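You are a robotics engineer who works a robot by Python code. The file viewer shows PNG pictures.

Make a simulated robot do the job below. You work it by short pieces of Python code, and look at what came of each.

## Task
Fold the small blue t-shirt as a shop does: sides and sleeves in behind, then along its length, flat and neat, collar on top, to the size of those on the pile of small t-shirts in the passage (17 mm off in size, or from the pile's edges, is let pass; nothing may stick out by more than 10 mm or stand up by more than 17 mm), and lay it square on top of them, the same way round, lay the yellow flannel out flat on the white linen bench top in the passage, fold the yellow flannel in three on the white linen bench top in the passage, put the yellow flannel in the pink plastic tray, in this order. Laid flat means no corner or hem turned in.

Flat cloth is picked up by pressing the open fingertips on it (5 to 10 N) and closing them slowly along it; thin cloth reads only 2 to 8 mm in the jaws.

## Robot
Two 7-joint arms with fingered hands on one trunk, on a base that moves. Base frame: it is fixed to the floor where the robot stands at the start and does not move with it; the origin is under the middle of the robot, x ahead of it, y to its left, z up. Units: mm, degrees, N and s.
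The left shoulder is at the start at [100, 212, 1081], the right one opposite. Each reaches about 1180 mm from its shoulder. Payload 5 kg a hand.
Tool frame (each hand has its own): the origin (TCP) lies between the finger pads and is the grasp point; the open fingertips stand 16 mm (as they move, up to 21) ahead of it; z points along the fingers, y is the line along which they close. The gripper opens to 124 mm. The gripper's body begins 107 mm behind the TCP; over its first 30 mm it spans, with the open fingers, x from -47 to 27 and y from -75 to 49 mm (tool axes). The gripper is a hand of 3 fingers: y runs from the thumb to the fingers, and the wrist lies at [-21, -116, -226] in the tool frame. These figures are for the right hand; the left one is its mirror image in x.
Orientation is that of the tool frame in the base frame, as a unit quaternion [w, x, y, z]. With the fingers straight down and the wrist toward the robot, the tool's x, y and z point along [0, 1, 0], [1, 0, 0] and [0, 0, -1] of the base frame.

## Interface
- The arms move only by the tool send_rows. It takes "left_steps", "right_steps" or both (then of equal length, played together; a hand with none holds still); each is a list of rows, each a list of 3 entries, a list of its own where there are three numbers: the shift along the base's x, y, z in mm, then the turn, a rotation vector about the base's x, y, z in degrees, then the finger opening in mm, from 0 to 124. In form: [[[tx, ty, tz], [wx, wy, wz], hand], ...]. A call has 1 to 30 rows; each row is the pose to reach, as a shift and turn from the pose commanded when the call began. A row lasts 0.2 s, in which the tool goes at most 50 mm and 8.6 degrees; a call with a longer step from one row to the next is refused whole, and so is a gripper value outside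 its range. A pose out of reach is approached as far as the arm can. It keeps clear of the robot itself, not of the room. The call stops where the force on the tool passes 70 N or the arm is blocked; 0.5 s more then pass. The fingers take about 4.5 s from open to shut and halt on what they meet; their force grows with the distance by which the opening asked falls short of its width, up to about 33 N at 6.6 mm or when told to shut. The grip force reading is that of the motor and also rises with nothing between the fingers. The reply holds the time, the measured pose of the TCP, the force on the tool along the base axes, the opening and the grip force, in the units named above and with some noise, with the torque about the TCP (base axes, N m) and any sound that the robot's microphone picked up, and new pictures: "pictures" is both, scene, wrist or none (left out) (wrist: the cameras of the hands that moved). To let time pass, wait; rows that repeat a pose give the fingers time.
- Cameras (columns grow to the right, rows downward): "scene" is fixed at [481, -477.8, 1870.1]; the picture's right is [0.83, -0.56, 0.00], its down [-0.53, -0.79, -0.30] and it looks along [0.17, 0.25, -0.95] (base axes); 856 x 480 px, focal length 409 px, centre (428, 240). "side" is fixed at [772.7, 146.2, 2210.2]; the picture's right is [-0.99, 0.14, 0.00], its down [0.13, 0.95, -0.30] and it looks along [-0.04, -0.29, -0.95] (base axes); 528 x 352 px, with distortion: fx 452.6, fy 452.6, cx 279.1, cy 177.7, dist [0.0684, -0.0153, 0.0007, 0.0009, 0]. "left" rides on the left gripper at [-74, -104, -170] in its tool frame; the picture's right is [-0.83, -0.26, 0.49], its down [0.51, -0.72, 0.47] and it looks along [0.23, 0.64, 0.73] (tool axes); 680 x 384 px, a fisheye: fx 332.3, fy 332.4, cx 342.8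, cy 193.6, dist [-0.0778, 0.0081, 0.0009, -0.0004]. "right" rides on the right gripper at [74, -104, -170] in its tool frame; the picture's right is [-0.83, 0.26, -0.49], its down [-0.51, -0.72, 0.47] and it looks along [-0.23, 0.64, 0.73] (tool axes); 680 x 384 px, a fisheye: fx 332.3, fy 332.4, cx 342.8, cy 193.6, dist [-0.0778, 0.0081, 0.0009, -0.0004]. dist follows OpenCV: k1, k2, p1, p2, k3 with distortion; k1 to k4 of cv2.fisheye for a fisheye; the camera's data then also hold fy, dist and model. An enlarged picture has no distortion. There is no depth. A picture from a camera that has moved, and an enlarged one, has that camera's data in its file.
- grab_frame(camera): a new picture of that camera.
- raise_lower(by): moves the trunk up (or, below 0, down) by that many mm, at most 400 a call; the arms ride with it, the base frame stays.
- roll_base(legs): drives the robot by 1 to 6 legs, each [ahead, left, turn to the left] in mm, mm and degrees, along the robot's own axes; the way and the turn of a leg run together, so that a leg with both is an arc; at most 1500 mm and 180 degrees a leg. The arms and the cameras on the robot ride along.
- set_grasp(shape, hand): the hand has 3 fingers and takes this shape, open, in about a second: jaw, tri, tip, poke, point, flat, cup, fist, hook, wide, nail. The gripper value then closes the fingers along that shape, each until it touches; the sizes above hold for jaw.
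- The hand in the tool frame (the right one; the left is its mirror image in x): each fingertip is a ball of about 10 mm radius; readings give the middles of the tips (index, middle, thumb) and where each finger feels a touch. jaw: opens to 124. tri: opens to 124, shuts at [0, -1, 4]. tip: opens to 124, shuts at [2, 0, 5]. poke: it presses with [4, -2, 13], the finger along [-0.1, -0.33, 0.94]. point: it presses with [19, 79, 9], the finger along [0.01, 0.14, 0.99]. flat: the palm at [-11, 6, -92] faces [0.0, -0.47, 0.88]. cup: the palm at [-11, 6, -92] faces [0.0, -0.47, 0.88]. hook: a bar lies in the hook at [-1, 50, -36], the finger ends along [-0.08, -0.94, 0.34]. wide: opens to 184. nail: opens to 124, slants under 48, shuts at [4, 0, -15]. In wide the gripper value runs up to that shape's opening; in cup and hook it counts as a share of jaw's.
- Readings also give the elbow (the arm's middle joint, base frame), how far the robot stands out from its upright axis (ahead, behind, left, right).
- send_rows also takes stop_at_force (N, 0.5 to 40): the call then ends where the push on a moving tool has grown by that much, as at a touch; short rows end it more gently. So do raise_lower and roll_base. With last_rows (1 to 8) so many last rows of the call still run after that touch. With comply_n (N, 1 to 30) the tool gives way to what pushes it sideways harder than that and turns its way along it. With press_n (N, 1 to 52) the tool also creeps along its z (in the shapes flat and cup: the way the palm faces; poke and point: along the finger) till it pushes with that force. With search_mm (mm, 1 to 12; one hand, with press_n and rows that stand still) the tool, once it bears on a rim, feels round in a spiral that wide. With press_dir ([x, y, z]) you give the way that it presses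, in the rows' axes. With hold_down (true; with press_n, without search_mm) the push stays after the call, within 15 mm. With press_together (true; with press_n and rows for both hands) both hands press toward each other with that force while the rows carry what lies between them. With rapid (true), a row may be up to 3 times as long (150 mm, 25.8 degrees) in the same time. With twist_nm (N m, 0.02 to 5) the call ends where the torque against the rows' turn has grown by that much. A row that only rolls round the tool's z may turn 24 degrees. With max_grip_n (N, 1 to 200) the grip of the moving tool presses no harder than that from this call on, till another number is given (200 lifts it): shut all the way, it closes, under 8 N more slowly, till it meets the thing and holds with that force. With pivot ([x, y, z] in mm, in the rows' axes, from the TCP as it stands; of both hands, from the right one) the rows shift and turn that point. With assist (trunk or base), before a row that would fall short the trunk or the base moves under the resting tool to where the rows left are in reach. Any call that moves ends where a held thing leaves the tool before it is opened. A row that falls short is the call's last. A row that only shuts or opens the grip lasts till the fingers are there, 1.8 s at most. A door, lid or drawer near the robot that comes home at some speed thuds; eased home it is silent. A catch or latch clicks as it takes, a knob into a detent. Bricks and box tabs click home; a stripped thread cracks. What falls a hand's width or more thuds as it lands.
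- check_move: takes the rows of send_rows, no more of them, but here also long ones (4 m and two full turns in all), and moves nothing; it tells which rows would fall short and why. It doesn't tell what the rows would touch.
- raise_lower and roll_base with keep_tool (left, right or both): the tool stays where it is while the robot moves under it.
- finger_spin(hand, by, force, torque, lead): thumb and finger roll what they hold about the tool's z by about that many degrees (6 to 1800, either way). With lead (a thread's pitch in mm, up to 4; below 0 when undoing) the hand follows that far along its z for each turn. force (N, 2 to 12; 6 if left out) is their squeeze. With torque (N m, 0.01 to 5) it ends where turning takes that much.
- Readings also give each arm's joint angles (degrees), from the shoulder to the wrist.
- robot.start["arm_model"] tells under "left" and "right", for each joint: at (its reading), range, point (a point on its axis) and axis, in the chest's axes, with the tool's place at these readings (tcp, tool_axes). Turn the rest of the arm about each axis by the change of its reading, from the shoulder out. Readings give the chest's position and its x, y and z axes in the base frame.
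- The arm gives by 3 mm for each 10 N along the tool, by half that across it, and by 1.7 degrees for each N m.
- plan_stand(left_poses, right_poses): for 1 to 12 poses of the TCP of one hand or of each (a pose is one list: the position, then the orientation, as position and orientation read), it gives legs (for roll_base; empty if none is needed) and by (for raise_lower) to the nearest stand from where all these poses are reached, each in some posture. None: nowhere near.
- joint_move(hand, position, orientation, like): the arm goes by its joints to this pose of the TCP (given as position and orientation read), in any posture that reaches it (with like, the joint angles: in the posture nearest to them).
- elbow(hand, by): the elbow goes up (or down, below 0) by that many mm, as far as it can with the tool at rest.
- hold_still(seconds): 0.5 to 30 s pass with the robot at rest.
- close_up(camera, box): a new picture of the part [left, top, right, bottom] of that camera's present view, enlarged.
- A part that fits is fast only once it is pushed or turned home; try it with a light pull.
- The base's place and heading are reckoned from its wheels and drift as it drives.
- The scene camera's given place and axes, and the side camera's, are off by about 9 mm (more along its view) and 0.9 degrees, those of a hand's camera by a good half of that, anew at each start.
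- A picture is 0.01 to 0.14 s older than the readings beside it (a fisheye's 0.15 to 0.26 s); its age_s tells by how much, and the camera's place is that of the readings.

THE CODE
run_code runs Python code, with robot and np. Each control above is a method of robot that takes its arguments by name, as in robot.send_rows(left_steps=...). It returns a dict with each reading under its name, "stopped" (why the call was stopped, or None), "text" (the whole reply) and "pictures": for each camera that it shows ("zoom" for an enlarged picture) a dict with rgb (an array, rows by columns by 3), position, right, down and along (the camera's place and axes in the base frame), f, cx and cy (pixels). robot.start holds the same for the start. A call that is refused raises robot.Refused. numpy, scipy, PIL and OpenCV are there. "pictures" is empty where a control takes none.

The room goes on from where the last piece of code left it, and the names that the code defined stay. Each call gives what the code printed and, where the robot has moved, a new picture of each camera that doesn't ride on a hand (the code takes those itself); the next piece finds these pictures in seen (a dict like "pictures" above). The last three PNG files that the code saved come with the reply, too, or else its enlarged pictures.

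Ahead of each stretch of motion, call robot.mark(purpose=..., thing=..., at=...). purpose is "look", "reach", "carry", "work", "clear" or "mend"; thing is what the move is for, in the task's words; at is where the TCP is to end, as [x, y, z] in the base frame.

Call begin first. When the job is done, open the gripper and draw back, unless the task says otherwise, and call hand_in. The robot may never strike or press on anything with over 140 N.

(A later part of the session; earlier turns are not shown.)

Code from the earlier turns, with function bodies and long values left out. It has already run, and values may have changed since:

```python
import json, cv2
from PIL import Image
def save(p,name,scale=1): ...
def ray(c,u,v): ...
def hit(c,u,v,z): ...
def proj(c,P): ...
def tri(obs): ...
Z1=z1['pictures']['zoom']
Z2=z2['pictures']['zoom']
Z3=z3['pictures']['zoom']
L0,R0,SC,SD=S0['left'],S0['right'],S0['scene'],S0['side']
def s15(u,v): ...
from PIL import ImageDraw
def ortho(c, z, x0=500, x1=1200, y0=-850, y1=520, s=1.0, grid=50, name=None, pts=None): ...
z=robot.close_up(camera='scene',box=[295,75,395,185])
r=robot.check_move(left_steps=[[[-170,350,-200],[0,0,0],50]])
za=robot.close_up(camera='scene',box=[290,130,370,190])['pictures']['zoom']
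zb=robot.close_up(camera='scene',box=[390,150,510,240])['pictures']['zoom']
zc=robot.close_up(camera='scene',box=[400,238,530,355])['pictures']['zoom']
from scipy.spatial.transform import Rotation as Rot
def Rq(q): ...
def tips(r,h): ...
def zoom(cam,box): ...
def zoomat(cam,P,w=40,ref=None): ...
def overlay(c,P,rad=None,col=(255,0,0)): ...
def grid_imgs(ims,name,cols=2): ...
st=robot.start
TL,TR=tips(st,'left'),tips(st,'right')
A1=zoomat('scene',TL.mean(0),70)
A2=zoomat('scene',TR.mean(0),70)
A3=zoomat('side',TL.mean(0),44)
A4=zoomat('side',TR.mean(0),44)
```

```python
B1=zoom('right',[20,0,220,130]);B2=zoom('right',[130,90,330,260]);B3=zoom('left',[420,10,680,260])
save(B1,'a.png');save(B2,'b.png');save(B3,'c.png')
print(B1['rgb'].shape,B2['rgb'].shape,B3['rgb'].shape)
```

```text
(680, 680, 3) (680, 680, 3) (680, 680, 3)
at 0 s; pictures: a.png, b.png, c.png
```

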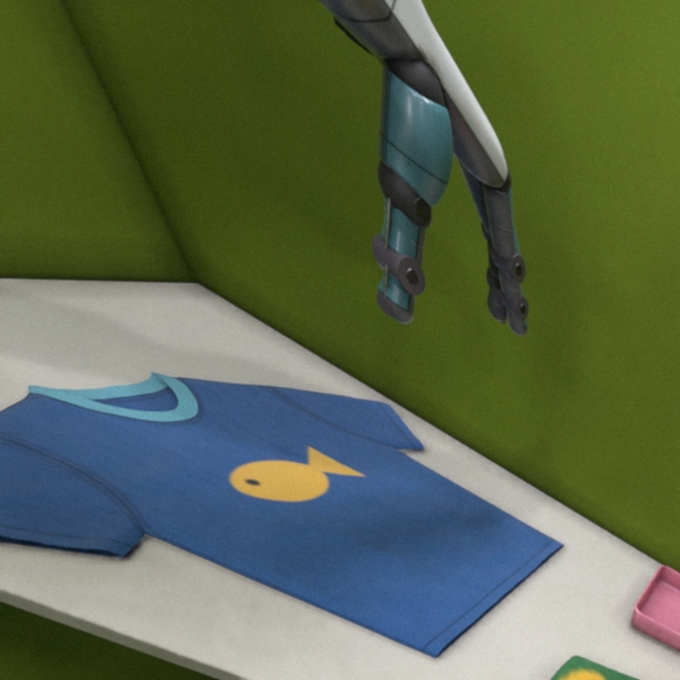

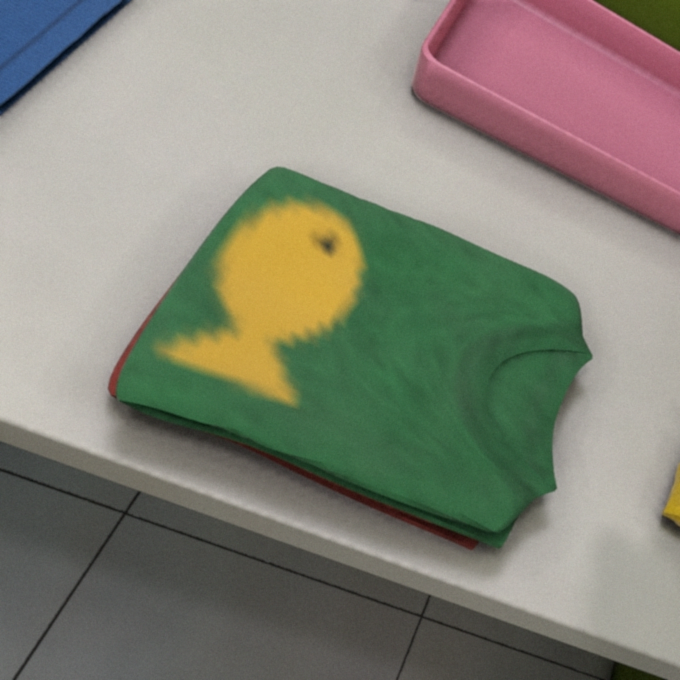

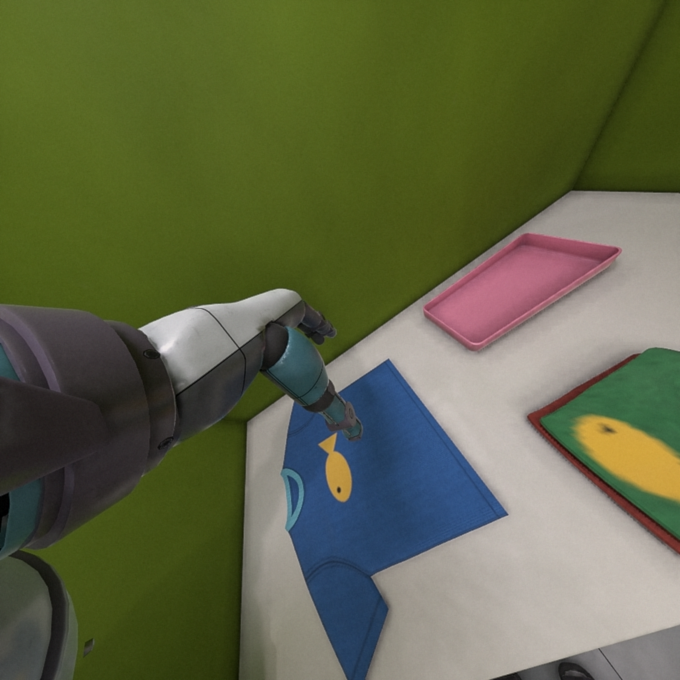

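```python
B4=zoom('side',[195,260,375,352]);B5=zoom('side',[240,100,350,200]);B6=zoom('left',[260,220,540,384])
save(B4,'a.png',1.5);save(B5,'b.png',1.5);save(B6,'c.png')
```

```text
at 0 s; pictures: a.png, b.png, c.png
```

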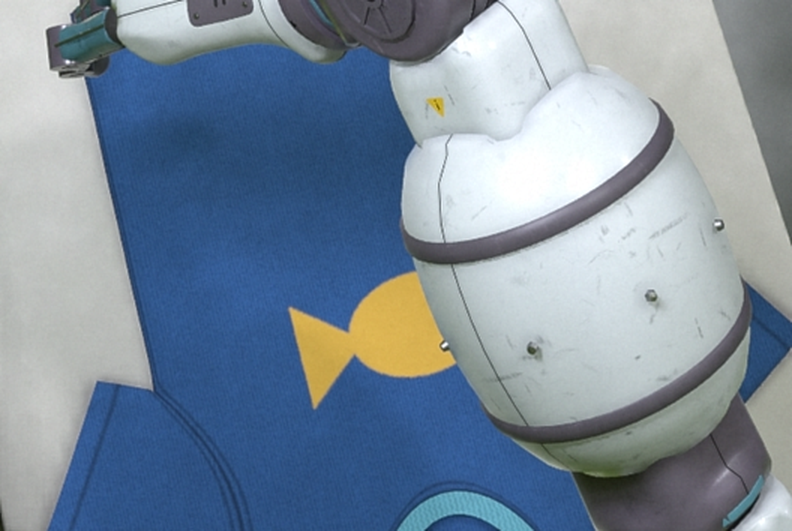

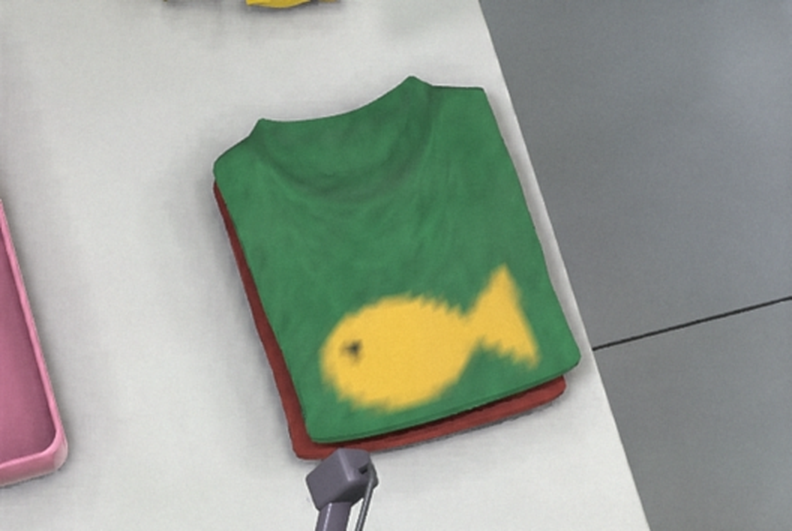

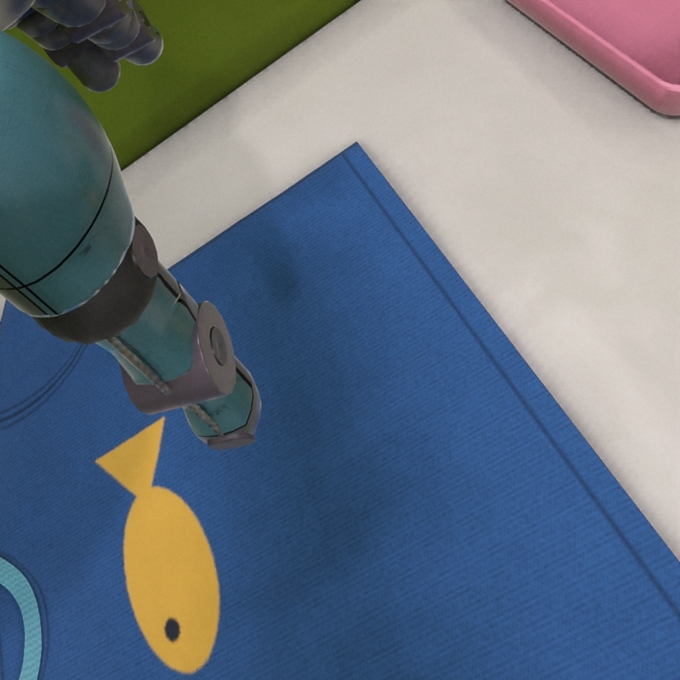

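```python
from scipy.optimize import least_squares
def tag(c,name,r=None):
    c['cam']=name
    if name in('left','right'): c['Rt']=Rq((r or st)[name+'_orientation'])
    return c
for c in (SC,Z1,Z2,A1,A2,za,zb,zc,z['pictures']['zoom']): tag(c,'scene')
ZC=z['pictures']['zoom']
for c in (SD,Z3,A3,A4,B4,B5): tag(c,'side')
for c in (L0,B3,B6): tag(c,'left')
for c in (R0,B1,B2): tag(c,'right')
CAMS=['scene','side','left','right']
CORR={k:np.zeros(6) for k in CAMS}
def corr(c,C=None):
    C=C or CORR; p=C[c['cam']]; t=p[:3]; w=np.radians(p[3:])
    if 'Rt' in c: t=c['Rt'].apply(t); w=c['Rt'].apply(w)
    R=Rot.from_rotvec(w); o=dict(c); o['position']=np.array(c['position'])+t
    for k in('right','down','along'): o[k]=R.apply(np.array(c[k],float))
    return o
OBS={
'hemF':[(Z1,655,265),(zb,667,57),(B1,564,546),(B3,389,359),(B6,357,142)],
'hemN':[(Z1,446,437),(zb,199,440),(B1,436,657),(B3,508,515)],
'eye':[(Z1,378,212),(ZC,577.5,276.5),(B1,252,482),(B3,339,490),(B6,172.5,629)],
'tailU':[(Z1,432.5,149),(ZC,676,161),(B1,308,447),(B6,95,461),(B4,*s15(315,410))],
'tailD':[(Z1,467,183),(ZC,740,224),(B1,366,476),(B6,164.5,417),(B4,*s15(288.5,306))],
'pitN':[(za,574,302),(B1,146,535),(B3,371,576)],
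'pitF':[(B1,398,449),(B4,*s15(153,390))],
'slF':[(B1,425,450),(B4,*s15(97,381))],
'slN':[(za,523,387),(B1,126,556),(B3,388,608)],
'colN':[(ZC,404,124),(B1,29,386)],
'colF':[(ZC,527,38),(B1,152,373)],
'bFR':[(SC,711,315),(B3,572,190),(Z3,64,81)],
'bNR':[(SC,563,473),(Z3,331,20)],
'bFL':[(B1,198,283),(B3,246,421)],
'peye':[(zc,419,123),(B2,327,244),(B3,608,429),(B5,*s15(353,349))],
'pcF':[(zc,619,313),(B2,592,356),(B5,*s15(261,119))],
'pcN':[(zc,504,426),(B2,556,489),(B5,*s15(412,76))],
'ptail':[(zc,327,267),(B2,298,406),(B5,*s15(504,264))],
'ptail2':[(zc,254,186),(B2,154,349),(B5,*s15(539,364))],
'tile':[(zc,49,342),(B2,125,513)],
}
KNOWN=[(TL[2],A1,227,340),(TL[0],A1,560,171),(TL[1],A1,521,130),(TR[2],A4,482,178),(TR[0],A4,181,231),(TR[1],A4,169,192),
 (TL[2],B1,396,307),(TL[0],B1,517,320),(TL[0],B6,143,46),(TL[1],B6,99,70),(TL[2],B6,229,415)]
ZS={'hemF':2,'hemN':2,'eye':4,'tailU':4,'tailD':4,'pitN':2,'pitF':2,'slF':2,'slN':2,'bFR':0,'bNR':0,'bFL':0}
def BA(zt=None):
    keys=list(OBS); P0=np.array([tri([(corr(c),u,v) for c,u,v in OBS[k]])[0] for k in keys])
    x0=np.concatenate([np.concatenate([CORR[k] for k in CAMS]),[790],P0.ravel()])
    def res(x):
        C={k:x[6*i:6*i+6] for i,k in enumerate(CAMS)}; zt_=x[24]; P=x[25:].reshape(-1,3); r=[]
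        for k in CAMS:
            s=(6,0.55) if k in('scene','side') else (4,0.4)
            r+=list(C[k][:3]/s[0])+list(C[k][3:]/s[1])
        cache={}
        def cc(c):
            if id(c) not in cache: cache[id(c)]=corr(c,C)
            return cache[id(c)]
        for k,p in zip(keys,P):
            for c,u,v in OBS[k]: r+=list((proj(cc(c),p)[0]-[u,v])/max(1.0,c['f']/900))
            if k in ZS: r.append((p[2]-zt_-ZS[k])/1.5)
            if k=='tile': r.append(p[2]/2)
        for p,c,u,v in KNOWN:
            d=np.linalg.norm(p-c['position']); r+=list((proj(cc(c),p)[0]-[u,v])/(c['f']/d*(2.5 if d>300 else 1.5)))
        if zt: r.append((zt_-zt)/1.5)
        return np.array(r)
    s=least_squares(res,x0,loss='soft_l1')
    for i,k in enumerate(CAMS): CORR[k]=s.x[6*i:6*i+6]
    print({k:CORR[k].round(2) for k in CAMS},'table',s.x[24],'rms',np.sqrt((s.fun**2).mean()))
    return dict(zip(keys,s.x[25:].reshape(-1,3))),s.x[24]
PT,ZT=BA()
for k,v in PT.items(): print(k,v.round(1),tri([(corr(c),u,w) for c,u,w in OBS[k]])[1])
```

```text
{'scene': array([-12.01,  -0.07,  -2.33,  -0.36,  -0.08,  -0.13]), 'side': array([ 3.82, -0.65,  8.82, -0.27, -0.04,  0.14]), 'left': array([ 0.35, -1.54,  0.58, -0.11, -0.29, -0.37]), 'right': array([0.56, 1.59, 2.83, 0.4 , 0.2 , 0.03])} table 797.6606903685465 rms 13.766158623923033
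hemF [ 957.5 -108.9  799.2] [1.8, 1.1, 1.0, 1.9, 0.5]
hemN [ 625.6 -150.6  800.2] [1.2, 1.1, 0.4, 1.2]
eye [716.6 140.3 802.2] [0.2, 0.1, 0.5, 0.3, 0.5]
tailU [821.6 179.4 801.4] [0.3, 0.7, 0.7, 0.3, 0.7]
tailD [830.  112.1 803.2] [0.8, 0.3, 0.6, 0.2, 0.6]
pitN [591.1 110.1 799.1] [0.5, 0.7, 0.2]
pitF [927.  151.3 799.2] [0.1, 0.1]
slF [963.9 140.  799. ] [0.1, 0.1]
slN [559.4  90.6 800.7] [0.9, 0.3, 0.7]
colN [681.3 314.4 796.5] [0.1, 0.1]
colF [791.1 328.8 795.3] [0.2, 0.2]
bFR [1157.8 -780.6  797.4] [1.1, 1.0, 1.1]
bNR [ 605.8 -848.   797.6] [0.8, 0.8]
bFL [998.  498.  797.3] [1.8, 1.8]
peye [ 686.9 -324.5  834.6] [0.7, 0.5, 0.6, 0.4]
pcF [ 722.  -488.8  826.8] [0.7, 0.6, 0.7]
pcN [ 623.  -505.1  826.1] [0.6, 0.9, 0.4]
ptail [ 587.5 -366.6  835.5] [0.2, 0.2, 0.1]
ptail2 [ 577.3 -298.8  837.4] [0.7, 0.5, 0.3]
tile [ 7.697e+02 -1.323e+02  4.000e-01] [21.9, 21.9]
at 0 s; pictures: none, as the robot has not moved
```

```python
del OBS['tile']
PT,ZT=BA()
ANG=7.2
RB=Rot.from_euler('z',ANG,degrees=True)
def W(p): return RB.apply(np.array(p,float))       # bench -> base
def Bn(p): return RB.inv().apply(np.array(p,float)) # base -> bench (v depth,u left,z)
for k,v in PT.items(): print(k,Bn(v).round(1))
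def top(c,z,v0=480,v1=1080,u0=-940,u1=400,s=1.0,grid=50,name=None,pts=None,raw=False):
    c=corr(c)
    Wd=int((u1-u0)*s);H=int((v1-v0)*s)
    U,V=np.meshgrid(u1-(np.arange(Wd)+.5)/s,v1-(np.arange(H)+.5)/s)
    P=W(np.stack([V.ravel(),U.ravel(),np.full(V.size,z)],1))
    uv=proj(c,P).astype(np.float32)
    im=cv2.remap(c['rgb'],uv[:,0].reshape(H,Wd),uv[:,1].reshape(H,Wd),cv2.INTER_CUBIC)
    if raw: return im
    im=Image.fromarray(im);d=ImageDraw.Draw(im,'RGBA')
    if grid:
        for x in range(int(np.ceil(v0/grid))*grid,int(v1),grid):
            d.line([(0,(v1-x)*s),(Wd,(v1-x)*s)],fill=(0,0,0,45));d.text((2,(v1-x)*s-11),str(x),fill=(255,0,0,255))
        for y in range(int(np.ceil(u0/grid))*grid,int(u1),grid):
            d.line([((u1-y)*s,0),((u1-y)*s,H)],fill=(0,0,0,45));d.text(((u1-y)*s+2,2),str(y),fill=(255,0,0,255))
    if pts is not None:
        for p in pts:
            a,b=(u1-p[1])*s,(v1-p[0])*s; d.ellipse([a-3,b-3,a+3,b+3],outline=(255,0,255,255))
    if name: im.save(name)
    return np.array(im)
top(B1,800,u0=-300,s=1.5,name='a.png');top(Z1,800,u0=-300,s=1.5,name='b.png')
grid_imgs([top(zc,832,v0=500,v1=740,u0=-620,u1=-320,s=2.2,grid=20),top(B5,832,v0=500,v1=740,u0=-620,u1=-320,s=2.2,grid=20),top(B2,832,v0=500,v1=740,u0=-620,u1=-320,s=2.2,grid=20),top(B3,812,v0=500,v1=740,u0=-620,u1=-320,s=2.2,grid=20)],'c.png')
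```

```text
{'scene': array([-2.64,  3.4 , -1.15, -0.52,  0.41, -0.13]), 'side': array([ 3.58, -1.35,  3.19, -0.36, -0.  ,  0.14]), 'left': array([ 0.2 , -1.72, -0.34, -0.01, -0.42, -0.37]), 'right': array([0.97, 1.33, 3.86, 0.14, 0.22, 0.  ])} table 801.5691183914577 rms 0.513751210527472
hemF [ 933.5 -229.2  803. ]
hemN [ 601.4 -229.   804. ]
eye [727.3  46.3 806. ]
tailU [835.3  71.6 805.4]
tailD [835.3   4.2 807.3]
pitN [600.   32.3 802.6]
pitF [936.2  31.3 803.5]
slF [971.1  15.7 803.3]
slN [566.2  16.9 804.2]
colN [714.1 222.2 800.4]
colF [822.9 220.9 800.9]
bFR [1047.5 -916.5  801.3]
bNR [ 494.9 -915.4  801.4]
bFL [1050.9  366.2  801.3]
peye [ 640.3 -408.1  838.1]
pcF [ 654.6 -574.5  830.3]
pcN [ 554.9 -578.2  829.5]
ptail [ 537.  -437.3  838.7]
ptail2 [ 535.5 -369.1  840.3]
at 0 s; pictures: a.png, b.png, c.png
```

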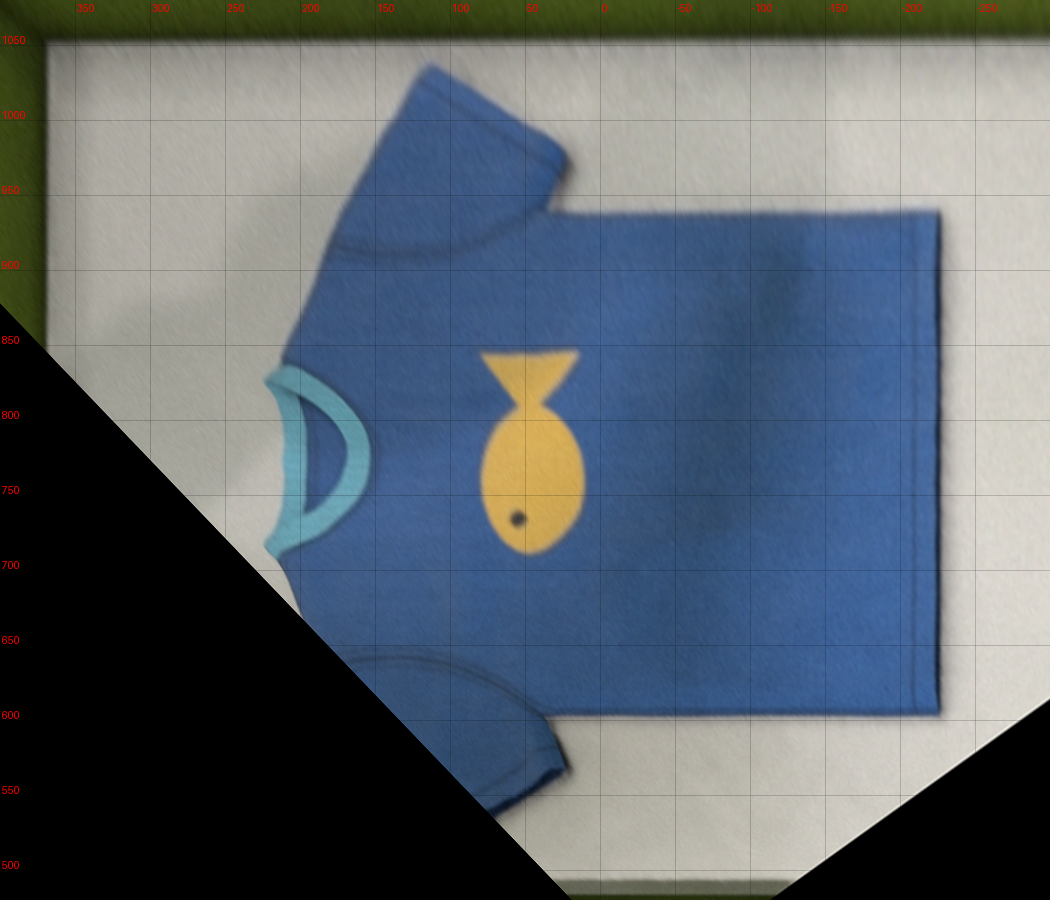

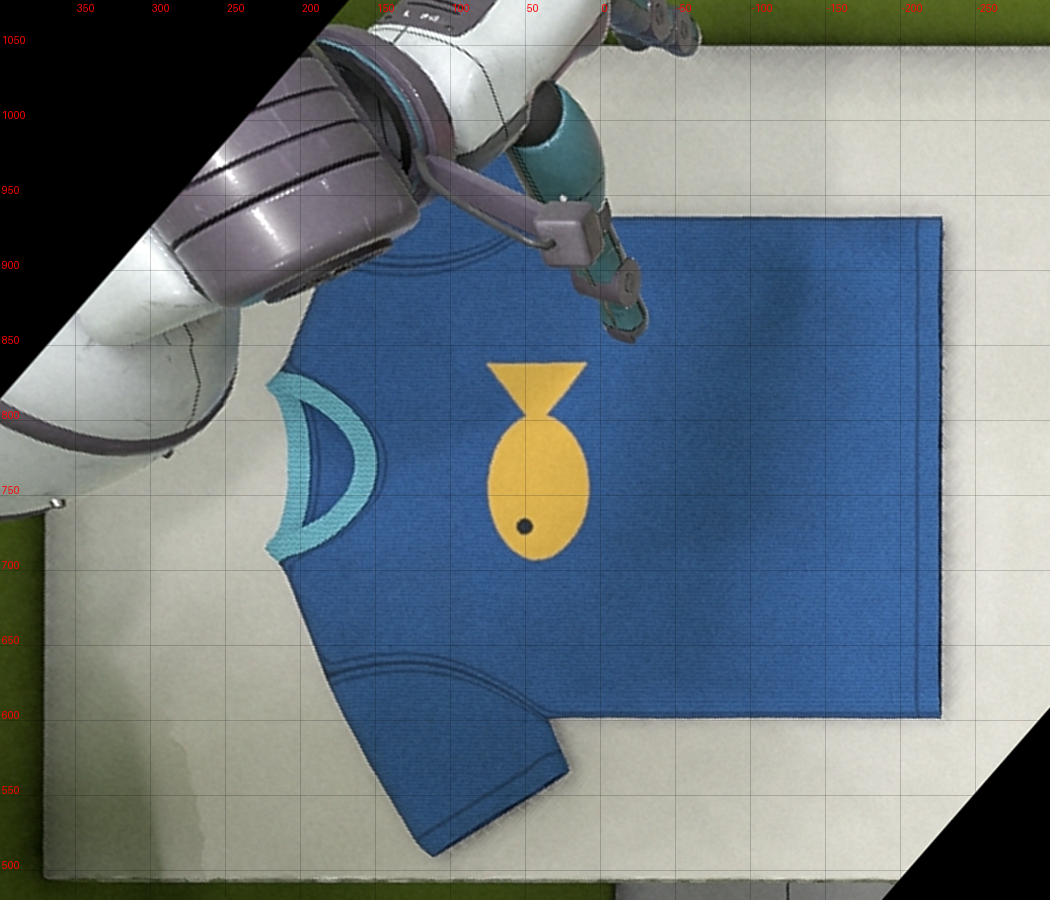

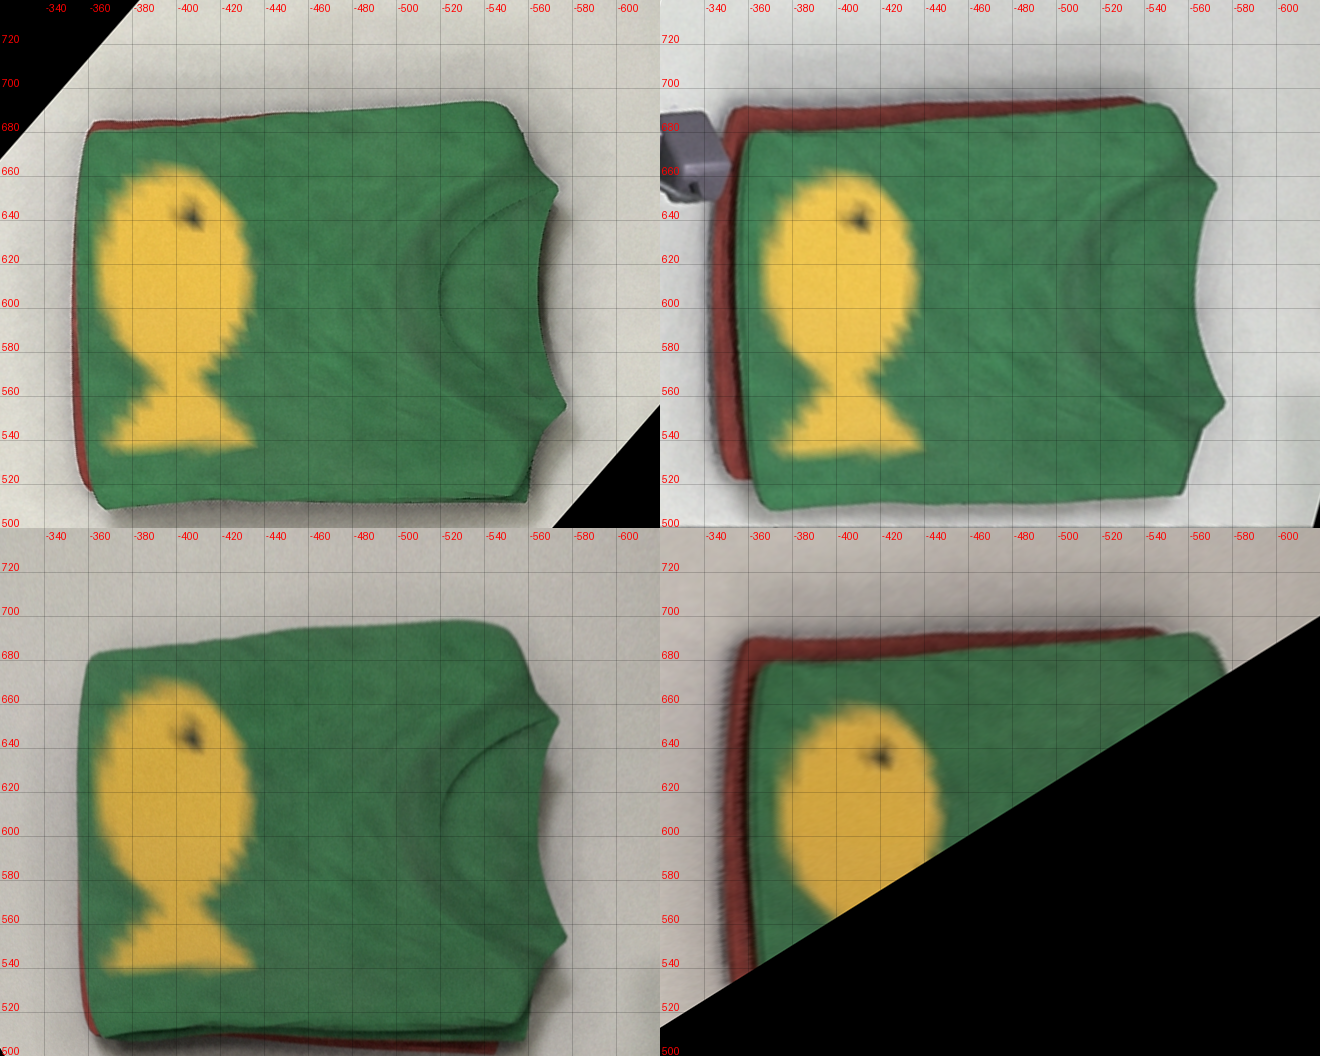

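```python
AM=st['arm_model']
def fk(h,q,chp,chR):
    m=AM[h]; pts=[np.array(p,float) for p in m['point']]; ax=[np.array(a,float) for a in m['axis']]
    R=np.eye(3);t=np.zeros(3);out=[]
    for i in range(7):
        out.append(R@pts[i]+t)
        Ri=Rot.from_rotvec(ax[i]/np.linalg.norm(ax[i])*np.radians(q[i]-m['at'][i])).as_matrix()
        t=R@(pts[i]-Ri@pts[i])+t; R=R@Ri
    tcp=R@np.array(m['tcp'])+t; Rt=R@np.array(m['tool_axes']).T
    return chp+chR@tcp, chR@Rt, np.array([chp+chR@p for p in out])
def chest(r): return np.array(r['chest position']),np.array(r['chest axes']).T
cp,cR=chest(st)
for h in('left','right'):
    p,Rm,J=fk(h,st[h+'_joint angles'],cp,cR); print(p.round(1),Rm.round(2),J.round(0))
def swivel(J):
    S,E,Wr=J[1],J[3],J[5]; n=(Wr-S)/np.linalg.norm(Wr-S)
    dn=np.array([0,0,-1.]);dn-=n*(dn@n);dn/=np.linalg.norm(dn); lf=np.cross(n,dn)
    e=E-S;return np.degrees(np.arctan2(e@lf,e@dn))
def ik(h,p,Rm,chp,chR,q0,sw=None):
    rg=np.array(AM[h]['range'],float)
    def res(q):
        a,b,J=fk(h,q,chp,chR)
        r=list(a-p)+list(Rot.from_matrix(b@Rm.T).as_rotvec()*300)
        if sw is not None: r.append(((swivel(J)-sw+180)%360-180)*0.5)
        else: r+=list((q-q0)*0.01)
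        return r
    s=least_squares(res,np.clip(q0,rg[:,0]+1.1,rg[:,1]-1.1),bounds=(rg[:,0]+1,rg[:,1]-1),max_nfev=60)
    return s.x,np.linalg.norm(s.fun[:6]),fk(h,s.x,chp,chR)[2]
R0tool=Rot.from_matrix(np.array([[0,1,0],[1,0,0],[0,0,-1.]]).T)
def ori(yaw=0,tilt=0,roll=0):
    # bench-aligned; yaw about Z; tilt>0: fingers point toward tool +y (forward); roll about tool y
    return RB*Rot.from_euler('z',yaw,degrees=True)*Rot.from_euler('y',-tilt,degrees=True)*Rot.from_euler('x',roll,degrees=True)*R0tool
def stand(v,u,hd):
    Rz=Rot.from_euler('z',hd,degrees=True).as_matrix(); b=W([v,u,0])
    return b+Rz@cp,Rz@cR
for h in('left','right'): print(swivel(fk(h,st[h+'_joint angles'],cp,cR)[2]))
import time
t0=time.time()
for (v,u,hd) in [(50,-250,7.2),(80,-330,15)]:
    c1,c2=stand(v,u,hd); print('stand',v,u,hd)
    for h,P,o in [('left',[856,180,817],ori()),('left',[990,150,1190],ori(0,40)),('left',[620,130,830],ori(0,35)),('right',[856,-208,817],ori()),('right',[620,-260,830],ori(0,35))]:
        print(h,P)
        q=np.array(st[h+'_joint angles'])
        for sw in (120,100,80,60,40):
            q,e,J=ik(h,W(P),o.as_matrix(),c1,c2,q,sw*(1 if h=='left' else -1))
            print('   ',sw,round(e,1),q.round(0),Bn(J[3]).round(0),round(swivel(J)))
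print(time.time()-t0)
```

```text
[ 837.5  -51.8 1070.5] [[ 0.  1. -0.]
 [ 1. -0. -0.]
 [-0. -0. -1.]] [[ 100.  128. 1081.]
 [ 100.  212. 1081.]
 [ 234.  262. 1091.]
 [ 558.  346. 1129.]
 [ 634.  234. 1184.]
 [ 722.  -30. 1296.]
 [ 755.  -30. 1252.]]
[ 465.  -516.4 1095.7] [[ 0.  1. -0.]
 [ 1. -0.  0.]
 [ 0. -0. -1.]] [[ 100. -128. 1081.]
 [ 100. -212. 1081.]
 [  80. -352. 1056.]
 [  59. -686. 1022.]
 [ 159. -661. 1124.]
 [ 350. -539. 1321.]
 [ 383. -538. 1277.]]
76.43473005541678
-54.51931646333405
stand 50 -250 7.2
left [856, 180, 817]
    120 0.1 [ 165.   61. -146.  102.   75.  -36.   48.] [ 367.  369. 1213.] 117
    100 0.0 [ 141.   69. -113.  102.   69.  -50.   42.] [ 350.  397. 1118.] 100
    80 0.0 [ 99.  68. -61. 102.  61. -64.  34.] [ 343.  394. 1002.] 80
    60 0.0 [ 77.  57. -27. 102.  52. -78.  25.] [352. 355. 894.] 60
    40 0.0 [ 70.  43.  -8. 102.  42. -90.  14.] [375. 284. 805.] 40
left [990, 150, 1190]
    120 0.8 [ 169.   60. -123.   95.   50.  -34.   62.] [ 359.  361. 1246.] 100
    100 0.0 [ 169.   60. -122.   95.   50.  -34.   62.] [ 359.  362. 1244.] 100
    80 0.0 [139.  63. -82.  95.  49. -46.  47.] [ 391.  373. 1140.] 80
    60 0.0 [114.  57. -45.  95.  45. -57.  33.] [ 433.  348. 1043.] 60
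    40 0.0 [101.  45. -22.  95.  38. -67.  21.] [480. 290. 963.] 40
left [620, 130, 830]
    120 21.4 [ 51. 106. -49. 143. -26. -45. 119.] [ 148.  430. 1187.] 120
    100 21.4 [ 129.  103. -118.  143.   -9.  -39.   91.] [  75.  435. 1060.] 100
    80 21.4 [ 166.  114. -146.  143.    8.  -39.   65.] [ 35. 407. 945.] 83
    60 21.6 [ 167.  115. -146.  143.   10.  -39.   62.] [ 30. 403. 937.] 82
    40 22.2 [ 169.  117. -146.  143.   13.  -39.   59.] [ 25. 398. 926.] 80
right [856, -208, 817]
    120 45.4 [-56. 146.  88. 108.  50. -73.  80.] [ 566. -699. 1059.] -90
    100 45.3 [-57. 146.  89. 108.  49. -74.  79.] [ 566. -699. 1053.] -89
    80 45.3 [-58. 146.  91. 108.  49. -74.  79.] [ 566. -699. 1046.] -88
    60 45.4 [-59. 146.  92. 108.  49. -75.  78.] [ 565. -699. 1040.] -87
    40 45.6 [-60. 146.  93. 108.  48. -76.  78.] [ 564. -699. 1034.] -86
right [620, -260, 830]
    120 33.7 [ -65.  146.   75.  143.   -1. -108.  102.] [ 556. -700.  989.] -90
    100 33.7 [ -65.  146.   75.  143.   -1. -108.  102.] [ 556. -700.  989.] -90
    80 33.7 [ -65.  146.   75.  143.   -1. -108.  102.] [ 556. -700.  989.] -90
    60 33.7 [ -65.  146.   76.  143.   -1. -108.  102.] [ 556. -700.  990.] -90
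    40 33.7 [ -65.  146.   76.  143.   -1. -108.  102.] [ 556. -700.  990.] -90
stand 80 -330 15
left [856, 180, 817]
    120 0.0 [ 161.   56. -144.   97.   84.  -32.   36.] [ 348.  308. 1219.] 120
    100 0.0 [ 138.   65. -110.   97.   75.  -47.   32.] [ 325.  339. 1115.] 100
    80 0.0 [104.  64. -65.  97.  66. -62.  26.] [ 320.  336. 1005.] 80
    60 0.0 [ 83.  54. -33.  97.  56. -75.  17.] [332. 300. 901.] 60
    40 0.0 [ 75.  41. -13.  97.  45. -87.   8.] [361. 234. 816.] 40
left [990, 150, 1190]
    120 0.6 [ 169.   55. -126.   91.   58.  -25.   58.] [ 332.  296. 1268.] 105
    100 0.0 [ 164.   57. -117.   91.   58.  -28.   53.] [ 337.  305. 1242.] 100
    80 0.0 [138.  59. -81.  91.  56. -41.  39.] [ 365.  318. 1142.] 80
    60 0.0 [116.  53. -48.  91.  51. -52.  27.] [ 406.  298. 1048.] 60
    40 0.0 [104.  42. -24.  91.  44. -63.  15.] [456. 247. 971.] 40
left [620, 130, 830]
    120 0.0 [ 48. 106. -45. 141. -28. -38. 121.] [  90.  355. 1195.] 120
    100 0.0 [ 126.  102. -113.  141.   -6.  -32.   88.] [  21.  355. 1067.] 100
    80 0.2 [ 169.  113. -146.  141.   16.  -33.   56.] [-12. 324. 946.] 82
    60 1.2 [ 169.  113. -146.  141.   17.  -33.   55.] [-14. 323. 944.] 82
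    40 2.3 [ 169.  113. -146.  141.   17.  -33.   55.] [-16. 322. 943.] 82
right [856, -208, 817]
    120 31.8 [-56. 146.  87. 110.  50. -80.  88.] [ 653. -705. 1065.] -91
    100 31.5 [-57. 146.  89. 110.  49. -81.  87.] [ 653. -705. 1056.] -90
    80 31.5 [-58. 146.  91. 110.  48. -82.  86.] [ 652. -705. 1046.] -88
    60 31.7 [-60. 146.  92. 110.  48. -83.  85.] [ 651. -705. 1037.] -87
    40 32.1 [-61. 146.  94. 110.  47. -84.  85.] [ 650. -706. 1028.] -85
right [620, -260, 830]
    120 64.0 [ -65.  146.   76.  143.    2. -112.  105.] [ 643. -707.  990.] -90
    100 64.0 [ -65.  146.   76.  143.    2. -112.  105.] [ 643. -707.  990.] -89
    80 64.0 [ -65.  146.   76.  143.    2. -112.  105.] [ 643. -707.  990.] -89
    60 64.0 [ -65.  146.   76.  143.    2. -112.  105.] [ 643. -707.  990.] -89
    40 64.0 [ -65.  146.   76.  143.    2. -112.  105.] [ 643. -707.  990.] -89
1.110764980316162
at 0 s; pictures: none, as the robot has not moved
```

```python
c=corr(SC)
for nm,(u,v),zz in [('frame foot',(500,436),0),('frame foot2',(503,444),0),('frame up',(548,476),600),('table back',(0,305),750),('table back2',(95,478),750),('table back',(0,305),450),('table back2',(95,478),450)]:
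    print(nm,zz,Bn(hit(c,u,v,zz)).round(0))
c=corr(SD)
for nm,(u,v),zz in [('frame2',(430,80),0),('door',(421,67),0),('frame1',(299,50),0),('frame1',(293,30),800),('frame1',(301,30),800)]:
    print(nm,zz,Bn(hit(c,u,v,zz)).round(0))
a=zoom('scene',[470,400,610,480]);b=zoom('side',[250,0,400,100]);d=zoom('right',[280,280,600,384])
save(a,'a.png');save(b,'b.png',1.5);save(d,'c.png')
```

```text
frame foot 0 [ 456. -937.    0.]
frame foot2 0 [ 444. -967.    0.]
frame up 600 [ 472. -966.  600.]
table back 750 [-361.  358.  750.]
table back2 750 [-366. -194.  750.]
table back 450 [-570.  597.  450.]
table back2 450 [-576. -104.  450.]
frame2 0 [-333. -958.    0.]
door 0 [ -314. -1046.     0.]
frame1 0 [  302. -1330.     0.]
frame1 800 [ 476. -918.  800.]
frame1 800 [ 448. -910.  800.]
at 0 s; pictures: a.png, b.png, c.png
```

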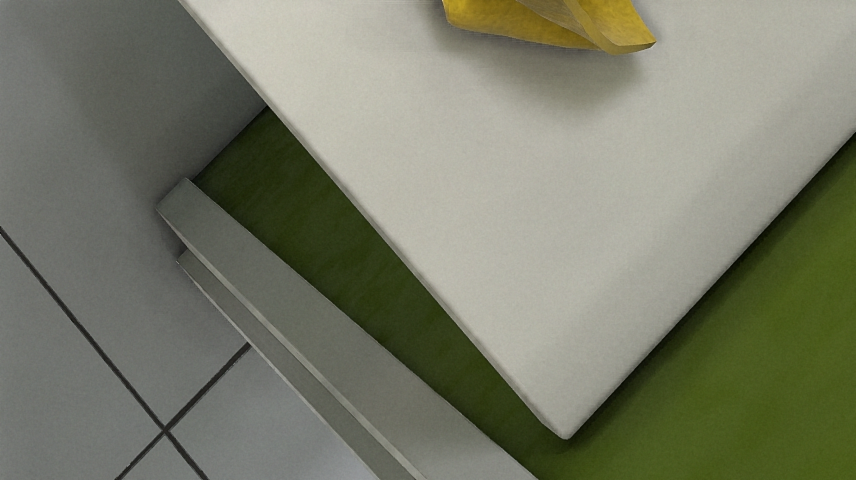

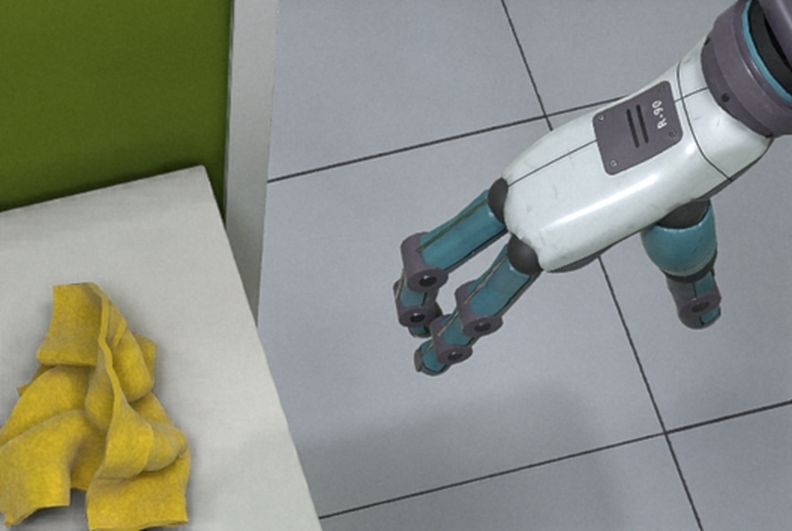

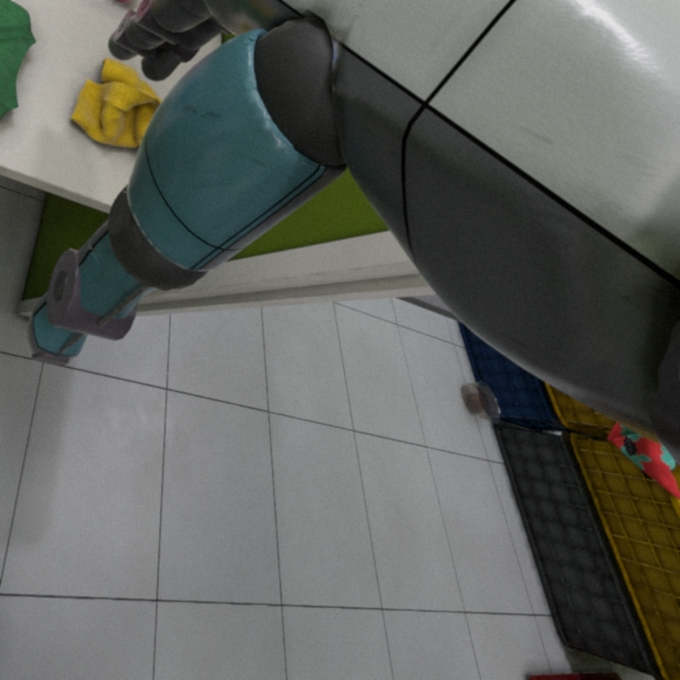

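```python
from scipy.spatial.transform import Slerp
from scipy.interpolate import PchipInterpolator
DR=np.zeros(3)   # drift of the base: true = Rz(DR[2])*(told-base)+base+DR[:2]
last=st
def drift():
    b=np.array(list(last['robot x, y, heading'][:2])+[0.]); return Rot.from_euler('z',DR[2],degrees=True),b,np.array([DR[0],DR[1],0.])
def told2true(p): R,b,t=drift(); return R.apply(np.array(p)-b)+b+t
def true2told(p): R,b,t=drift(); return R.inv().apply(np.array(p)-b-t)+b
CMD={}
def sync(r,hands=('left','right')):
    for h in hands: CMD[h]=[np.array(r[h+'_position'],float),Rq(r[h+'_orientation']),CMD[h][2] if h in CMD else 124.]
sync(st)
def cur(h): return Bn(told2true(CMD[h][0])),drift()[0]*CMD[h][1],CMD[h][2]
def show(r):
    global last
    last=r
    print('t',r['clock'],'stopped',r['stopped'])
    c1,c2=chest(r)
    for h in('left','right'):
        J=fk(h,r[h+'_joint angles'],c1,c2)[2]
        print(' ',h,Bn(told2true(r[h+'_position'])).round(1),'F',RB.inv().apply(r[h+'_contact_force']).round(1),'w',r[h+'_grip_width'],'g',r[h+'_grip_force'],'elb',Bn(told2true(r[h+'_elbow'])).round(0),'sw',round(swivel(J)),np.round(r[h+'_joint angles']).astype(int))
    ex=[k for k in r if k not in st and k not in('pictures',)]
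    if ex: print('  ',{k:r[k] for k in ex})
def path(h,wps,n,ease=True):
    # wps: list of (pos bench, Rotation or None, opening or None[, time share]); returns n poses
    p,R,g=cur(h); P=[p];Rs=[R];G=[g];T=[0.]
    for w in wps:
        P.append(np.array(w[0],float) if w[0] is not None else P[-1]);Rs.append(w[1] if w[1] is not None else Rs[-1]);G.append(w[2] if len(w)>2 and w[2] is not None else G[-1])
        T.append(w[3] if len(w)>3 else T[-1]+max(np.linalg.norm(P[-1]-P[-2]),5*np.degrees((Rs[-1]*Rs[-2].inv()).magnitude()),1))
    T=np.array(T)/T[-1]; s=np.arange(1,n+1)/n
    if ease: s=0.5*s+0.5*(0.5-0.5*np.cos(np.pi*s))
    s=np.clip(s,0,1)
    return list(zip(PchipInterpolator(T,np.array(P))(s),Slerp(T,Rot.concatenate(Rs))(s),np.interp(s,T,G)))
def rows(h,poses):
    p0,R0_,_=CMD[h]; Rd=drift()[0].inv()
    return [[(true2told(W(p))-p0).round(2).tolist(),np.degrees(((Rd*R)*R0_.inv()).as_rotvec()).round(3).tolist(),round(float(np.clip(g,0,124)),1)] for p,R,g in poses]
def run(left=None,right=None,check=False,quiet=False,**kw):
    PS={h:v for h,v in(('left',left),('right',right)) if v is not None}
    n=len(next(iter(PS.values())))
    for i in range(0,n,30):
        a={h+'_steps':rows(h,v[i:i+30]) for h,v in PS.items()}
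        if check: print(robot.check_move(**a)['text']); continue
        r=robot.send_rows(**a,**kw)
        for h,v in PS.items():
            p,R,g=v[i:i+30][-1]; CMD[h]=[true2told(W(p)),drift()[0].inv()*R,float(g)]
        if r['stopped'] or 'press_n' in kw: sync(r,PS)
        if not quiet or r['stopped']: show(r)
        globals()['last']=r
        if r['stopped']: print(r['text'][:600]); break
    return None if check else r
def mark(p,t,at): robot.mark(purpose=p,thing=t,at=[float(x) for x in W(at).round(0)])
SH='small blue t-shirt'
pr=path('right',[([690,-340,1020],ori(),50)],10)
run(right=pr,check=True)
mark('reach',SH,[856,-208,820])
r=run(right=pr)
print(r['text'])
```

```text
every row is in reach
right fingertips at the last pose, as now bent (base frame): [[797.0, -233.0, 1016.0], [801.0, -258.0, 1015.0], [656.0, -260.0, 1018.0]]
t 2.6 stopped None
  left [ 824.  -156.4 1071.6] F [-0.1 -0.2  0.2] w 123.7 g 0.2 elb [ 597.  273. 1129.] sw 76 [131  20 -70  90  60 -97  62]
  right [ 689.3 -340.1 1020.5] F [-0.7  0.4 -0.2] w 52.4 g 11.2 elb [ 240. -651. 1216.] sw -97 [-19 118  70 116  81 -67  51]
   {"right joints allow a turn about the tool's z of": [80.0, -180.0]}
clock: 2.6
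left_position: [837.1, -51.9, 1071.6]
left_orientation: [0.001, 0.708, 0.707, -0.001]
left_contact_force: [-0.1, -0.2, 0.2]
left_moment: [0.03, 0.0, 0.01]
left_grip_width: 123.7
left_grip_force: 0.2
left_shape: jaw
left_fingertips: [[-8.6, 70.7, 4.2], [16.7, 71.9, 5.6], [0.4, -72.7, 1.9]]
left_joint angles: [131.0, 20.3, -69.6, 90.1, 59.7, -96.8, 62.4]
left_elbow: [558.0, 345.8, 1129.1]
right_position: [726.5, -251.0, 1020.5]
right_orientation: [-0.001, 0.663, 0.749, 0.0]
right_contact_force: [-0.7, 0.3, -0.2]
right_moment: [-0.04, -0.13, -0.05]
right_grip_width: 52.4
right_grip_force: 11.2
right_shape: jaw
right_fingertips: [[7.6, 35.3, 5.5], [-14.8, 34.8, 4.7], [-0.1, -38.5, 4.4]]
right_joint angles: [-19.2, 118.5, 69.9, 116.5, 81.1, -67.2, 50.7]
right_elbow: [320.1, -615.8, 1215.8]
right joints allow a turn about the tool's z of: [80.0, -180.0]
trunk travel left (down, up): [-269.0, 294.0]
robot x, y, heading: [-2.3, 0.3, -0.0]
stands out: [940.0, 300.0, 440.0, 700.0]
chest position: [83.7, -0.2, 1092.5]
chest axes: [[0.8047, 0.0001, -0.5936], [0.0, 1.0, 0.0002], [0.5936, -0.0002, 0.8047]]
at 3 s; pictures: scene, side
```

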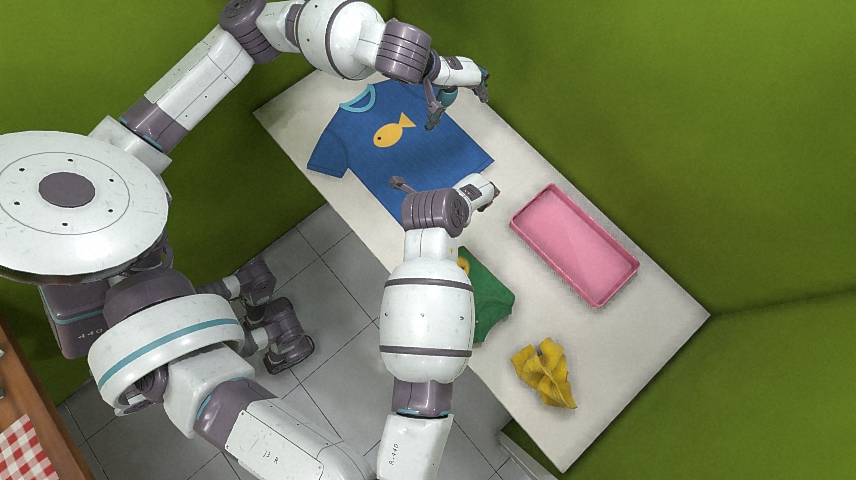

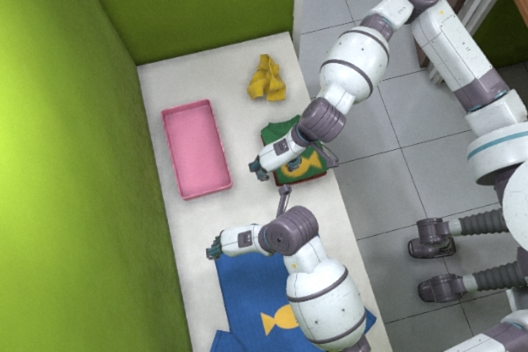

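```python
def asif(h,poses,v,u,hd):
    # rows for poses as they would lie relative to the robot at another stand
    b0=np.array(list(last['robot x, y, heading'][:2])+[0.]);h0=last['robot x, y, heading'][2]
    Rz=Rot.from_euler('z',h0-hd,degrees=True); b=W([v,u,0])
    return [(Bn(b0+Rz.apply(W(p)-b)),Rz*R,g) for p,R,g in poses]
seq=[([690,-340,1020],ori(),50),([856,-208,817],ori(),50),([900,-230,1190],ori(0,40),0),([990,-260,1190],ori(0,40),0),([620,-260,830],ori(0,30),0)]
seql=[([824,-156,1071],ori(),50),([856,180,817],ori(),50),([900,160,1190],ori(0,40),0),([990,130,1190],ori(0,40),0),([620,130,830],ori(0,30),0)]
print(robot.check_move(right_steps=rows('right',asif('right',seq,20,-450,17.2)))['text'])
print(robot.check_move(left_steps=rows('left',asif('left',seql,20,-450,17.2)))['text'])
c1,c2=stand(20,-450,17.2)
for p,R,g in seq:
    print(p)
    q=np.array([130,40,-70,90,60,-90,60.])
    for sw in (110,90,70):
        q,e,J=ik('right',W(p),R.as_matrix(),c1,c2,q,-sw)
        print('   ',sw,round(e,1),q.round(0),Bn(J[3]).round(0),round(swivel(J)))
```

```text
right hand would fall short: row 2, 3, 4, 5 (row 2: joint 2 at its end (1 is at the shoulder); short by 288.0 mm and 0.0 degrees; another posture of the arm reaches the last pose; with assist the robot looks for a place from which the rows are in reach)
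right fingertips at the last pose, as now bent (base frame): [[655.0, 86.0, 843.0], [651.0, 63.0, 843.0], [591.0, 89.0, 808.0]]
every row is in reach
left fingertips at the last pose, as now bent (base frame): [[750.0, 448.0, 862.0], [756.0, 472.0, 862.0], [629.0, 478.0, 792.0]]
[690, -340, 1020]
    110 0.0 [ 158.   32. -103.  119.   78.  -84.   96.] [ 554. -801. 1296.] -110
    90 0.0 [ 138.   33.  -81.  119.   69. -101.   91.] [ 599. -798. 1173.] -90
    70 0.3 [ 124.   29.  -65.  119.   59. -114.   85.] [ 618. -768. 1074.] -74
[856, -208, 817]
    110 0.0 [ 138.   14. -110.   87.   63.  -71.   92.] [ 629. -642. 1160.] -110
    90 0.0 [124.  16. -91.  87.  51. -83.  84.] [ 635. -659. 1060.] -90
    70 0.0 [110.  15. -73.  87.  37. -93.  74.] [ 620. -648.  961.] -70
[900, -230, 1190]
    110 0.0 [ 155.   19. -100.   95.   39.  -83.   91.] [ 583. -686. 1294.] -110
    90 0.0 [140.  19. -81.  95.  27. -91.  79.] [ 620. -681. 1192.] -90
    70 0.0 [126.  14. -63.  95.  13. -96.  64.] [ 635. -646. 1090.] -70
[990, -260, 1190]
    110 0.0 [ 153.   19. -104.   84.   39.  -72.   87.] [ 587. -691. 1284.] -110
    90 0.0 [140.  20. -84.  84.  27. -80.  75.] [ 620. -691. 1191.] -90
    70 0.0 [127.  16. -64.  84.  15. -85.  62.] [ 634. -663. 1099.] -70
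[620, -260, 830]
    110 0.0 [ 136.   11. -115.  130.   32. -112.  129.] [ 630. -619. 1147.] -110
    90 2.1 [ 131.   14. -110.  130.   28. -114.  124.] [ 635. -637. 1108.] -104
    70 5.1 [ 130.   14. -109.  130.   26. -114.  122.] [ 635. -644. 1097.] -102
at 3 s; pictures: scene, side
```

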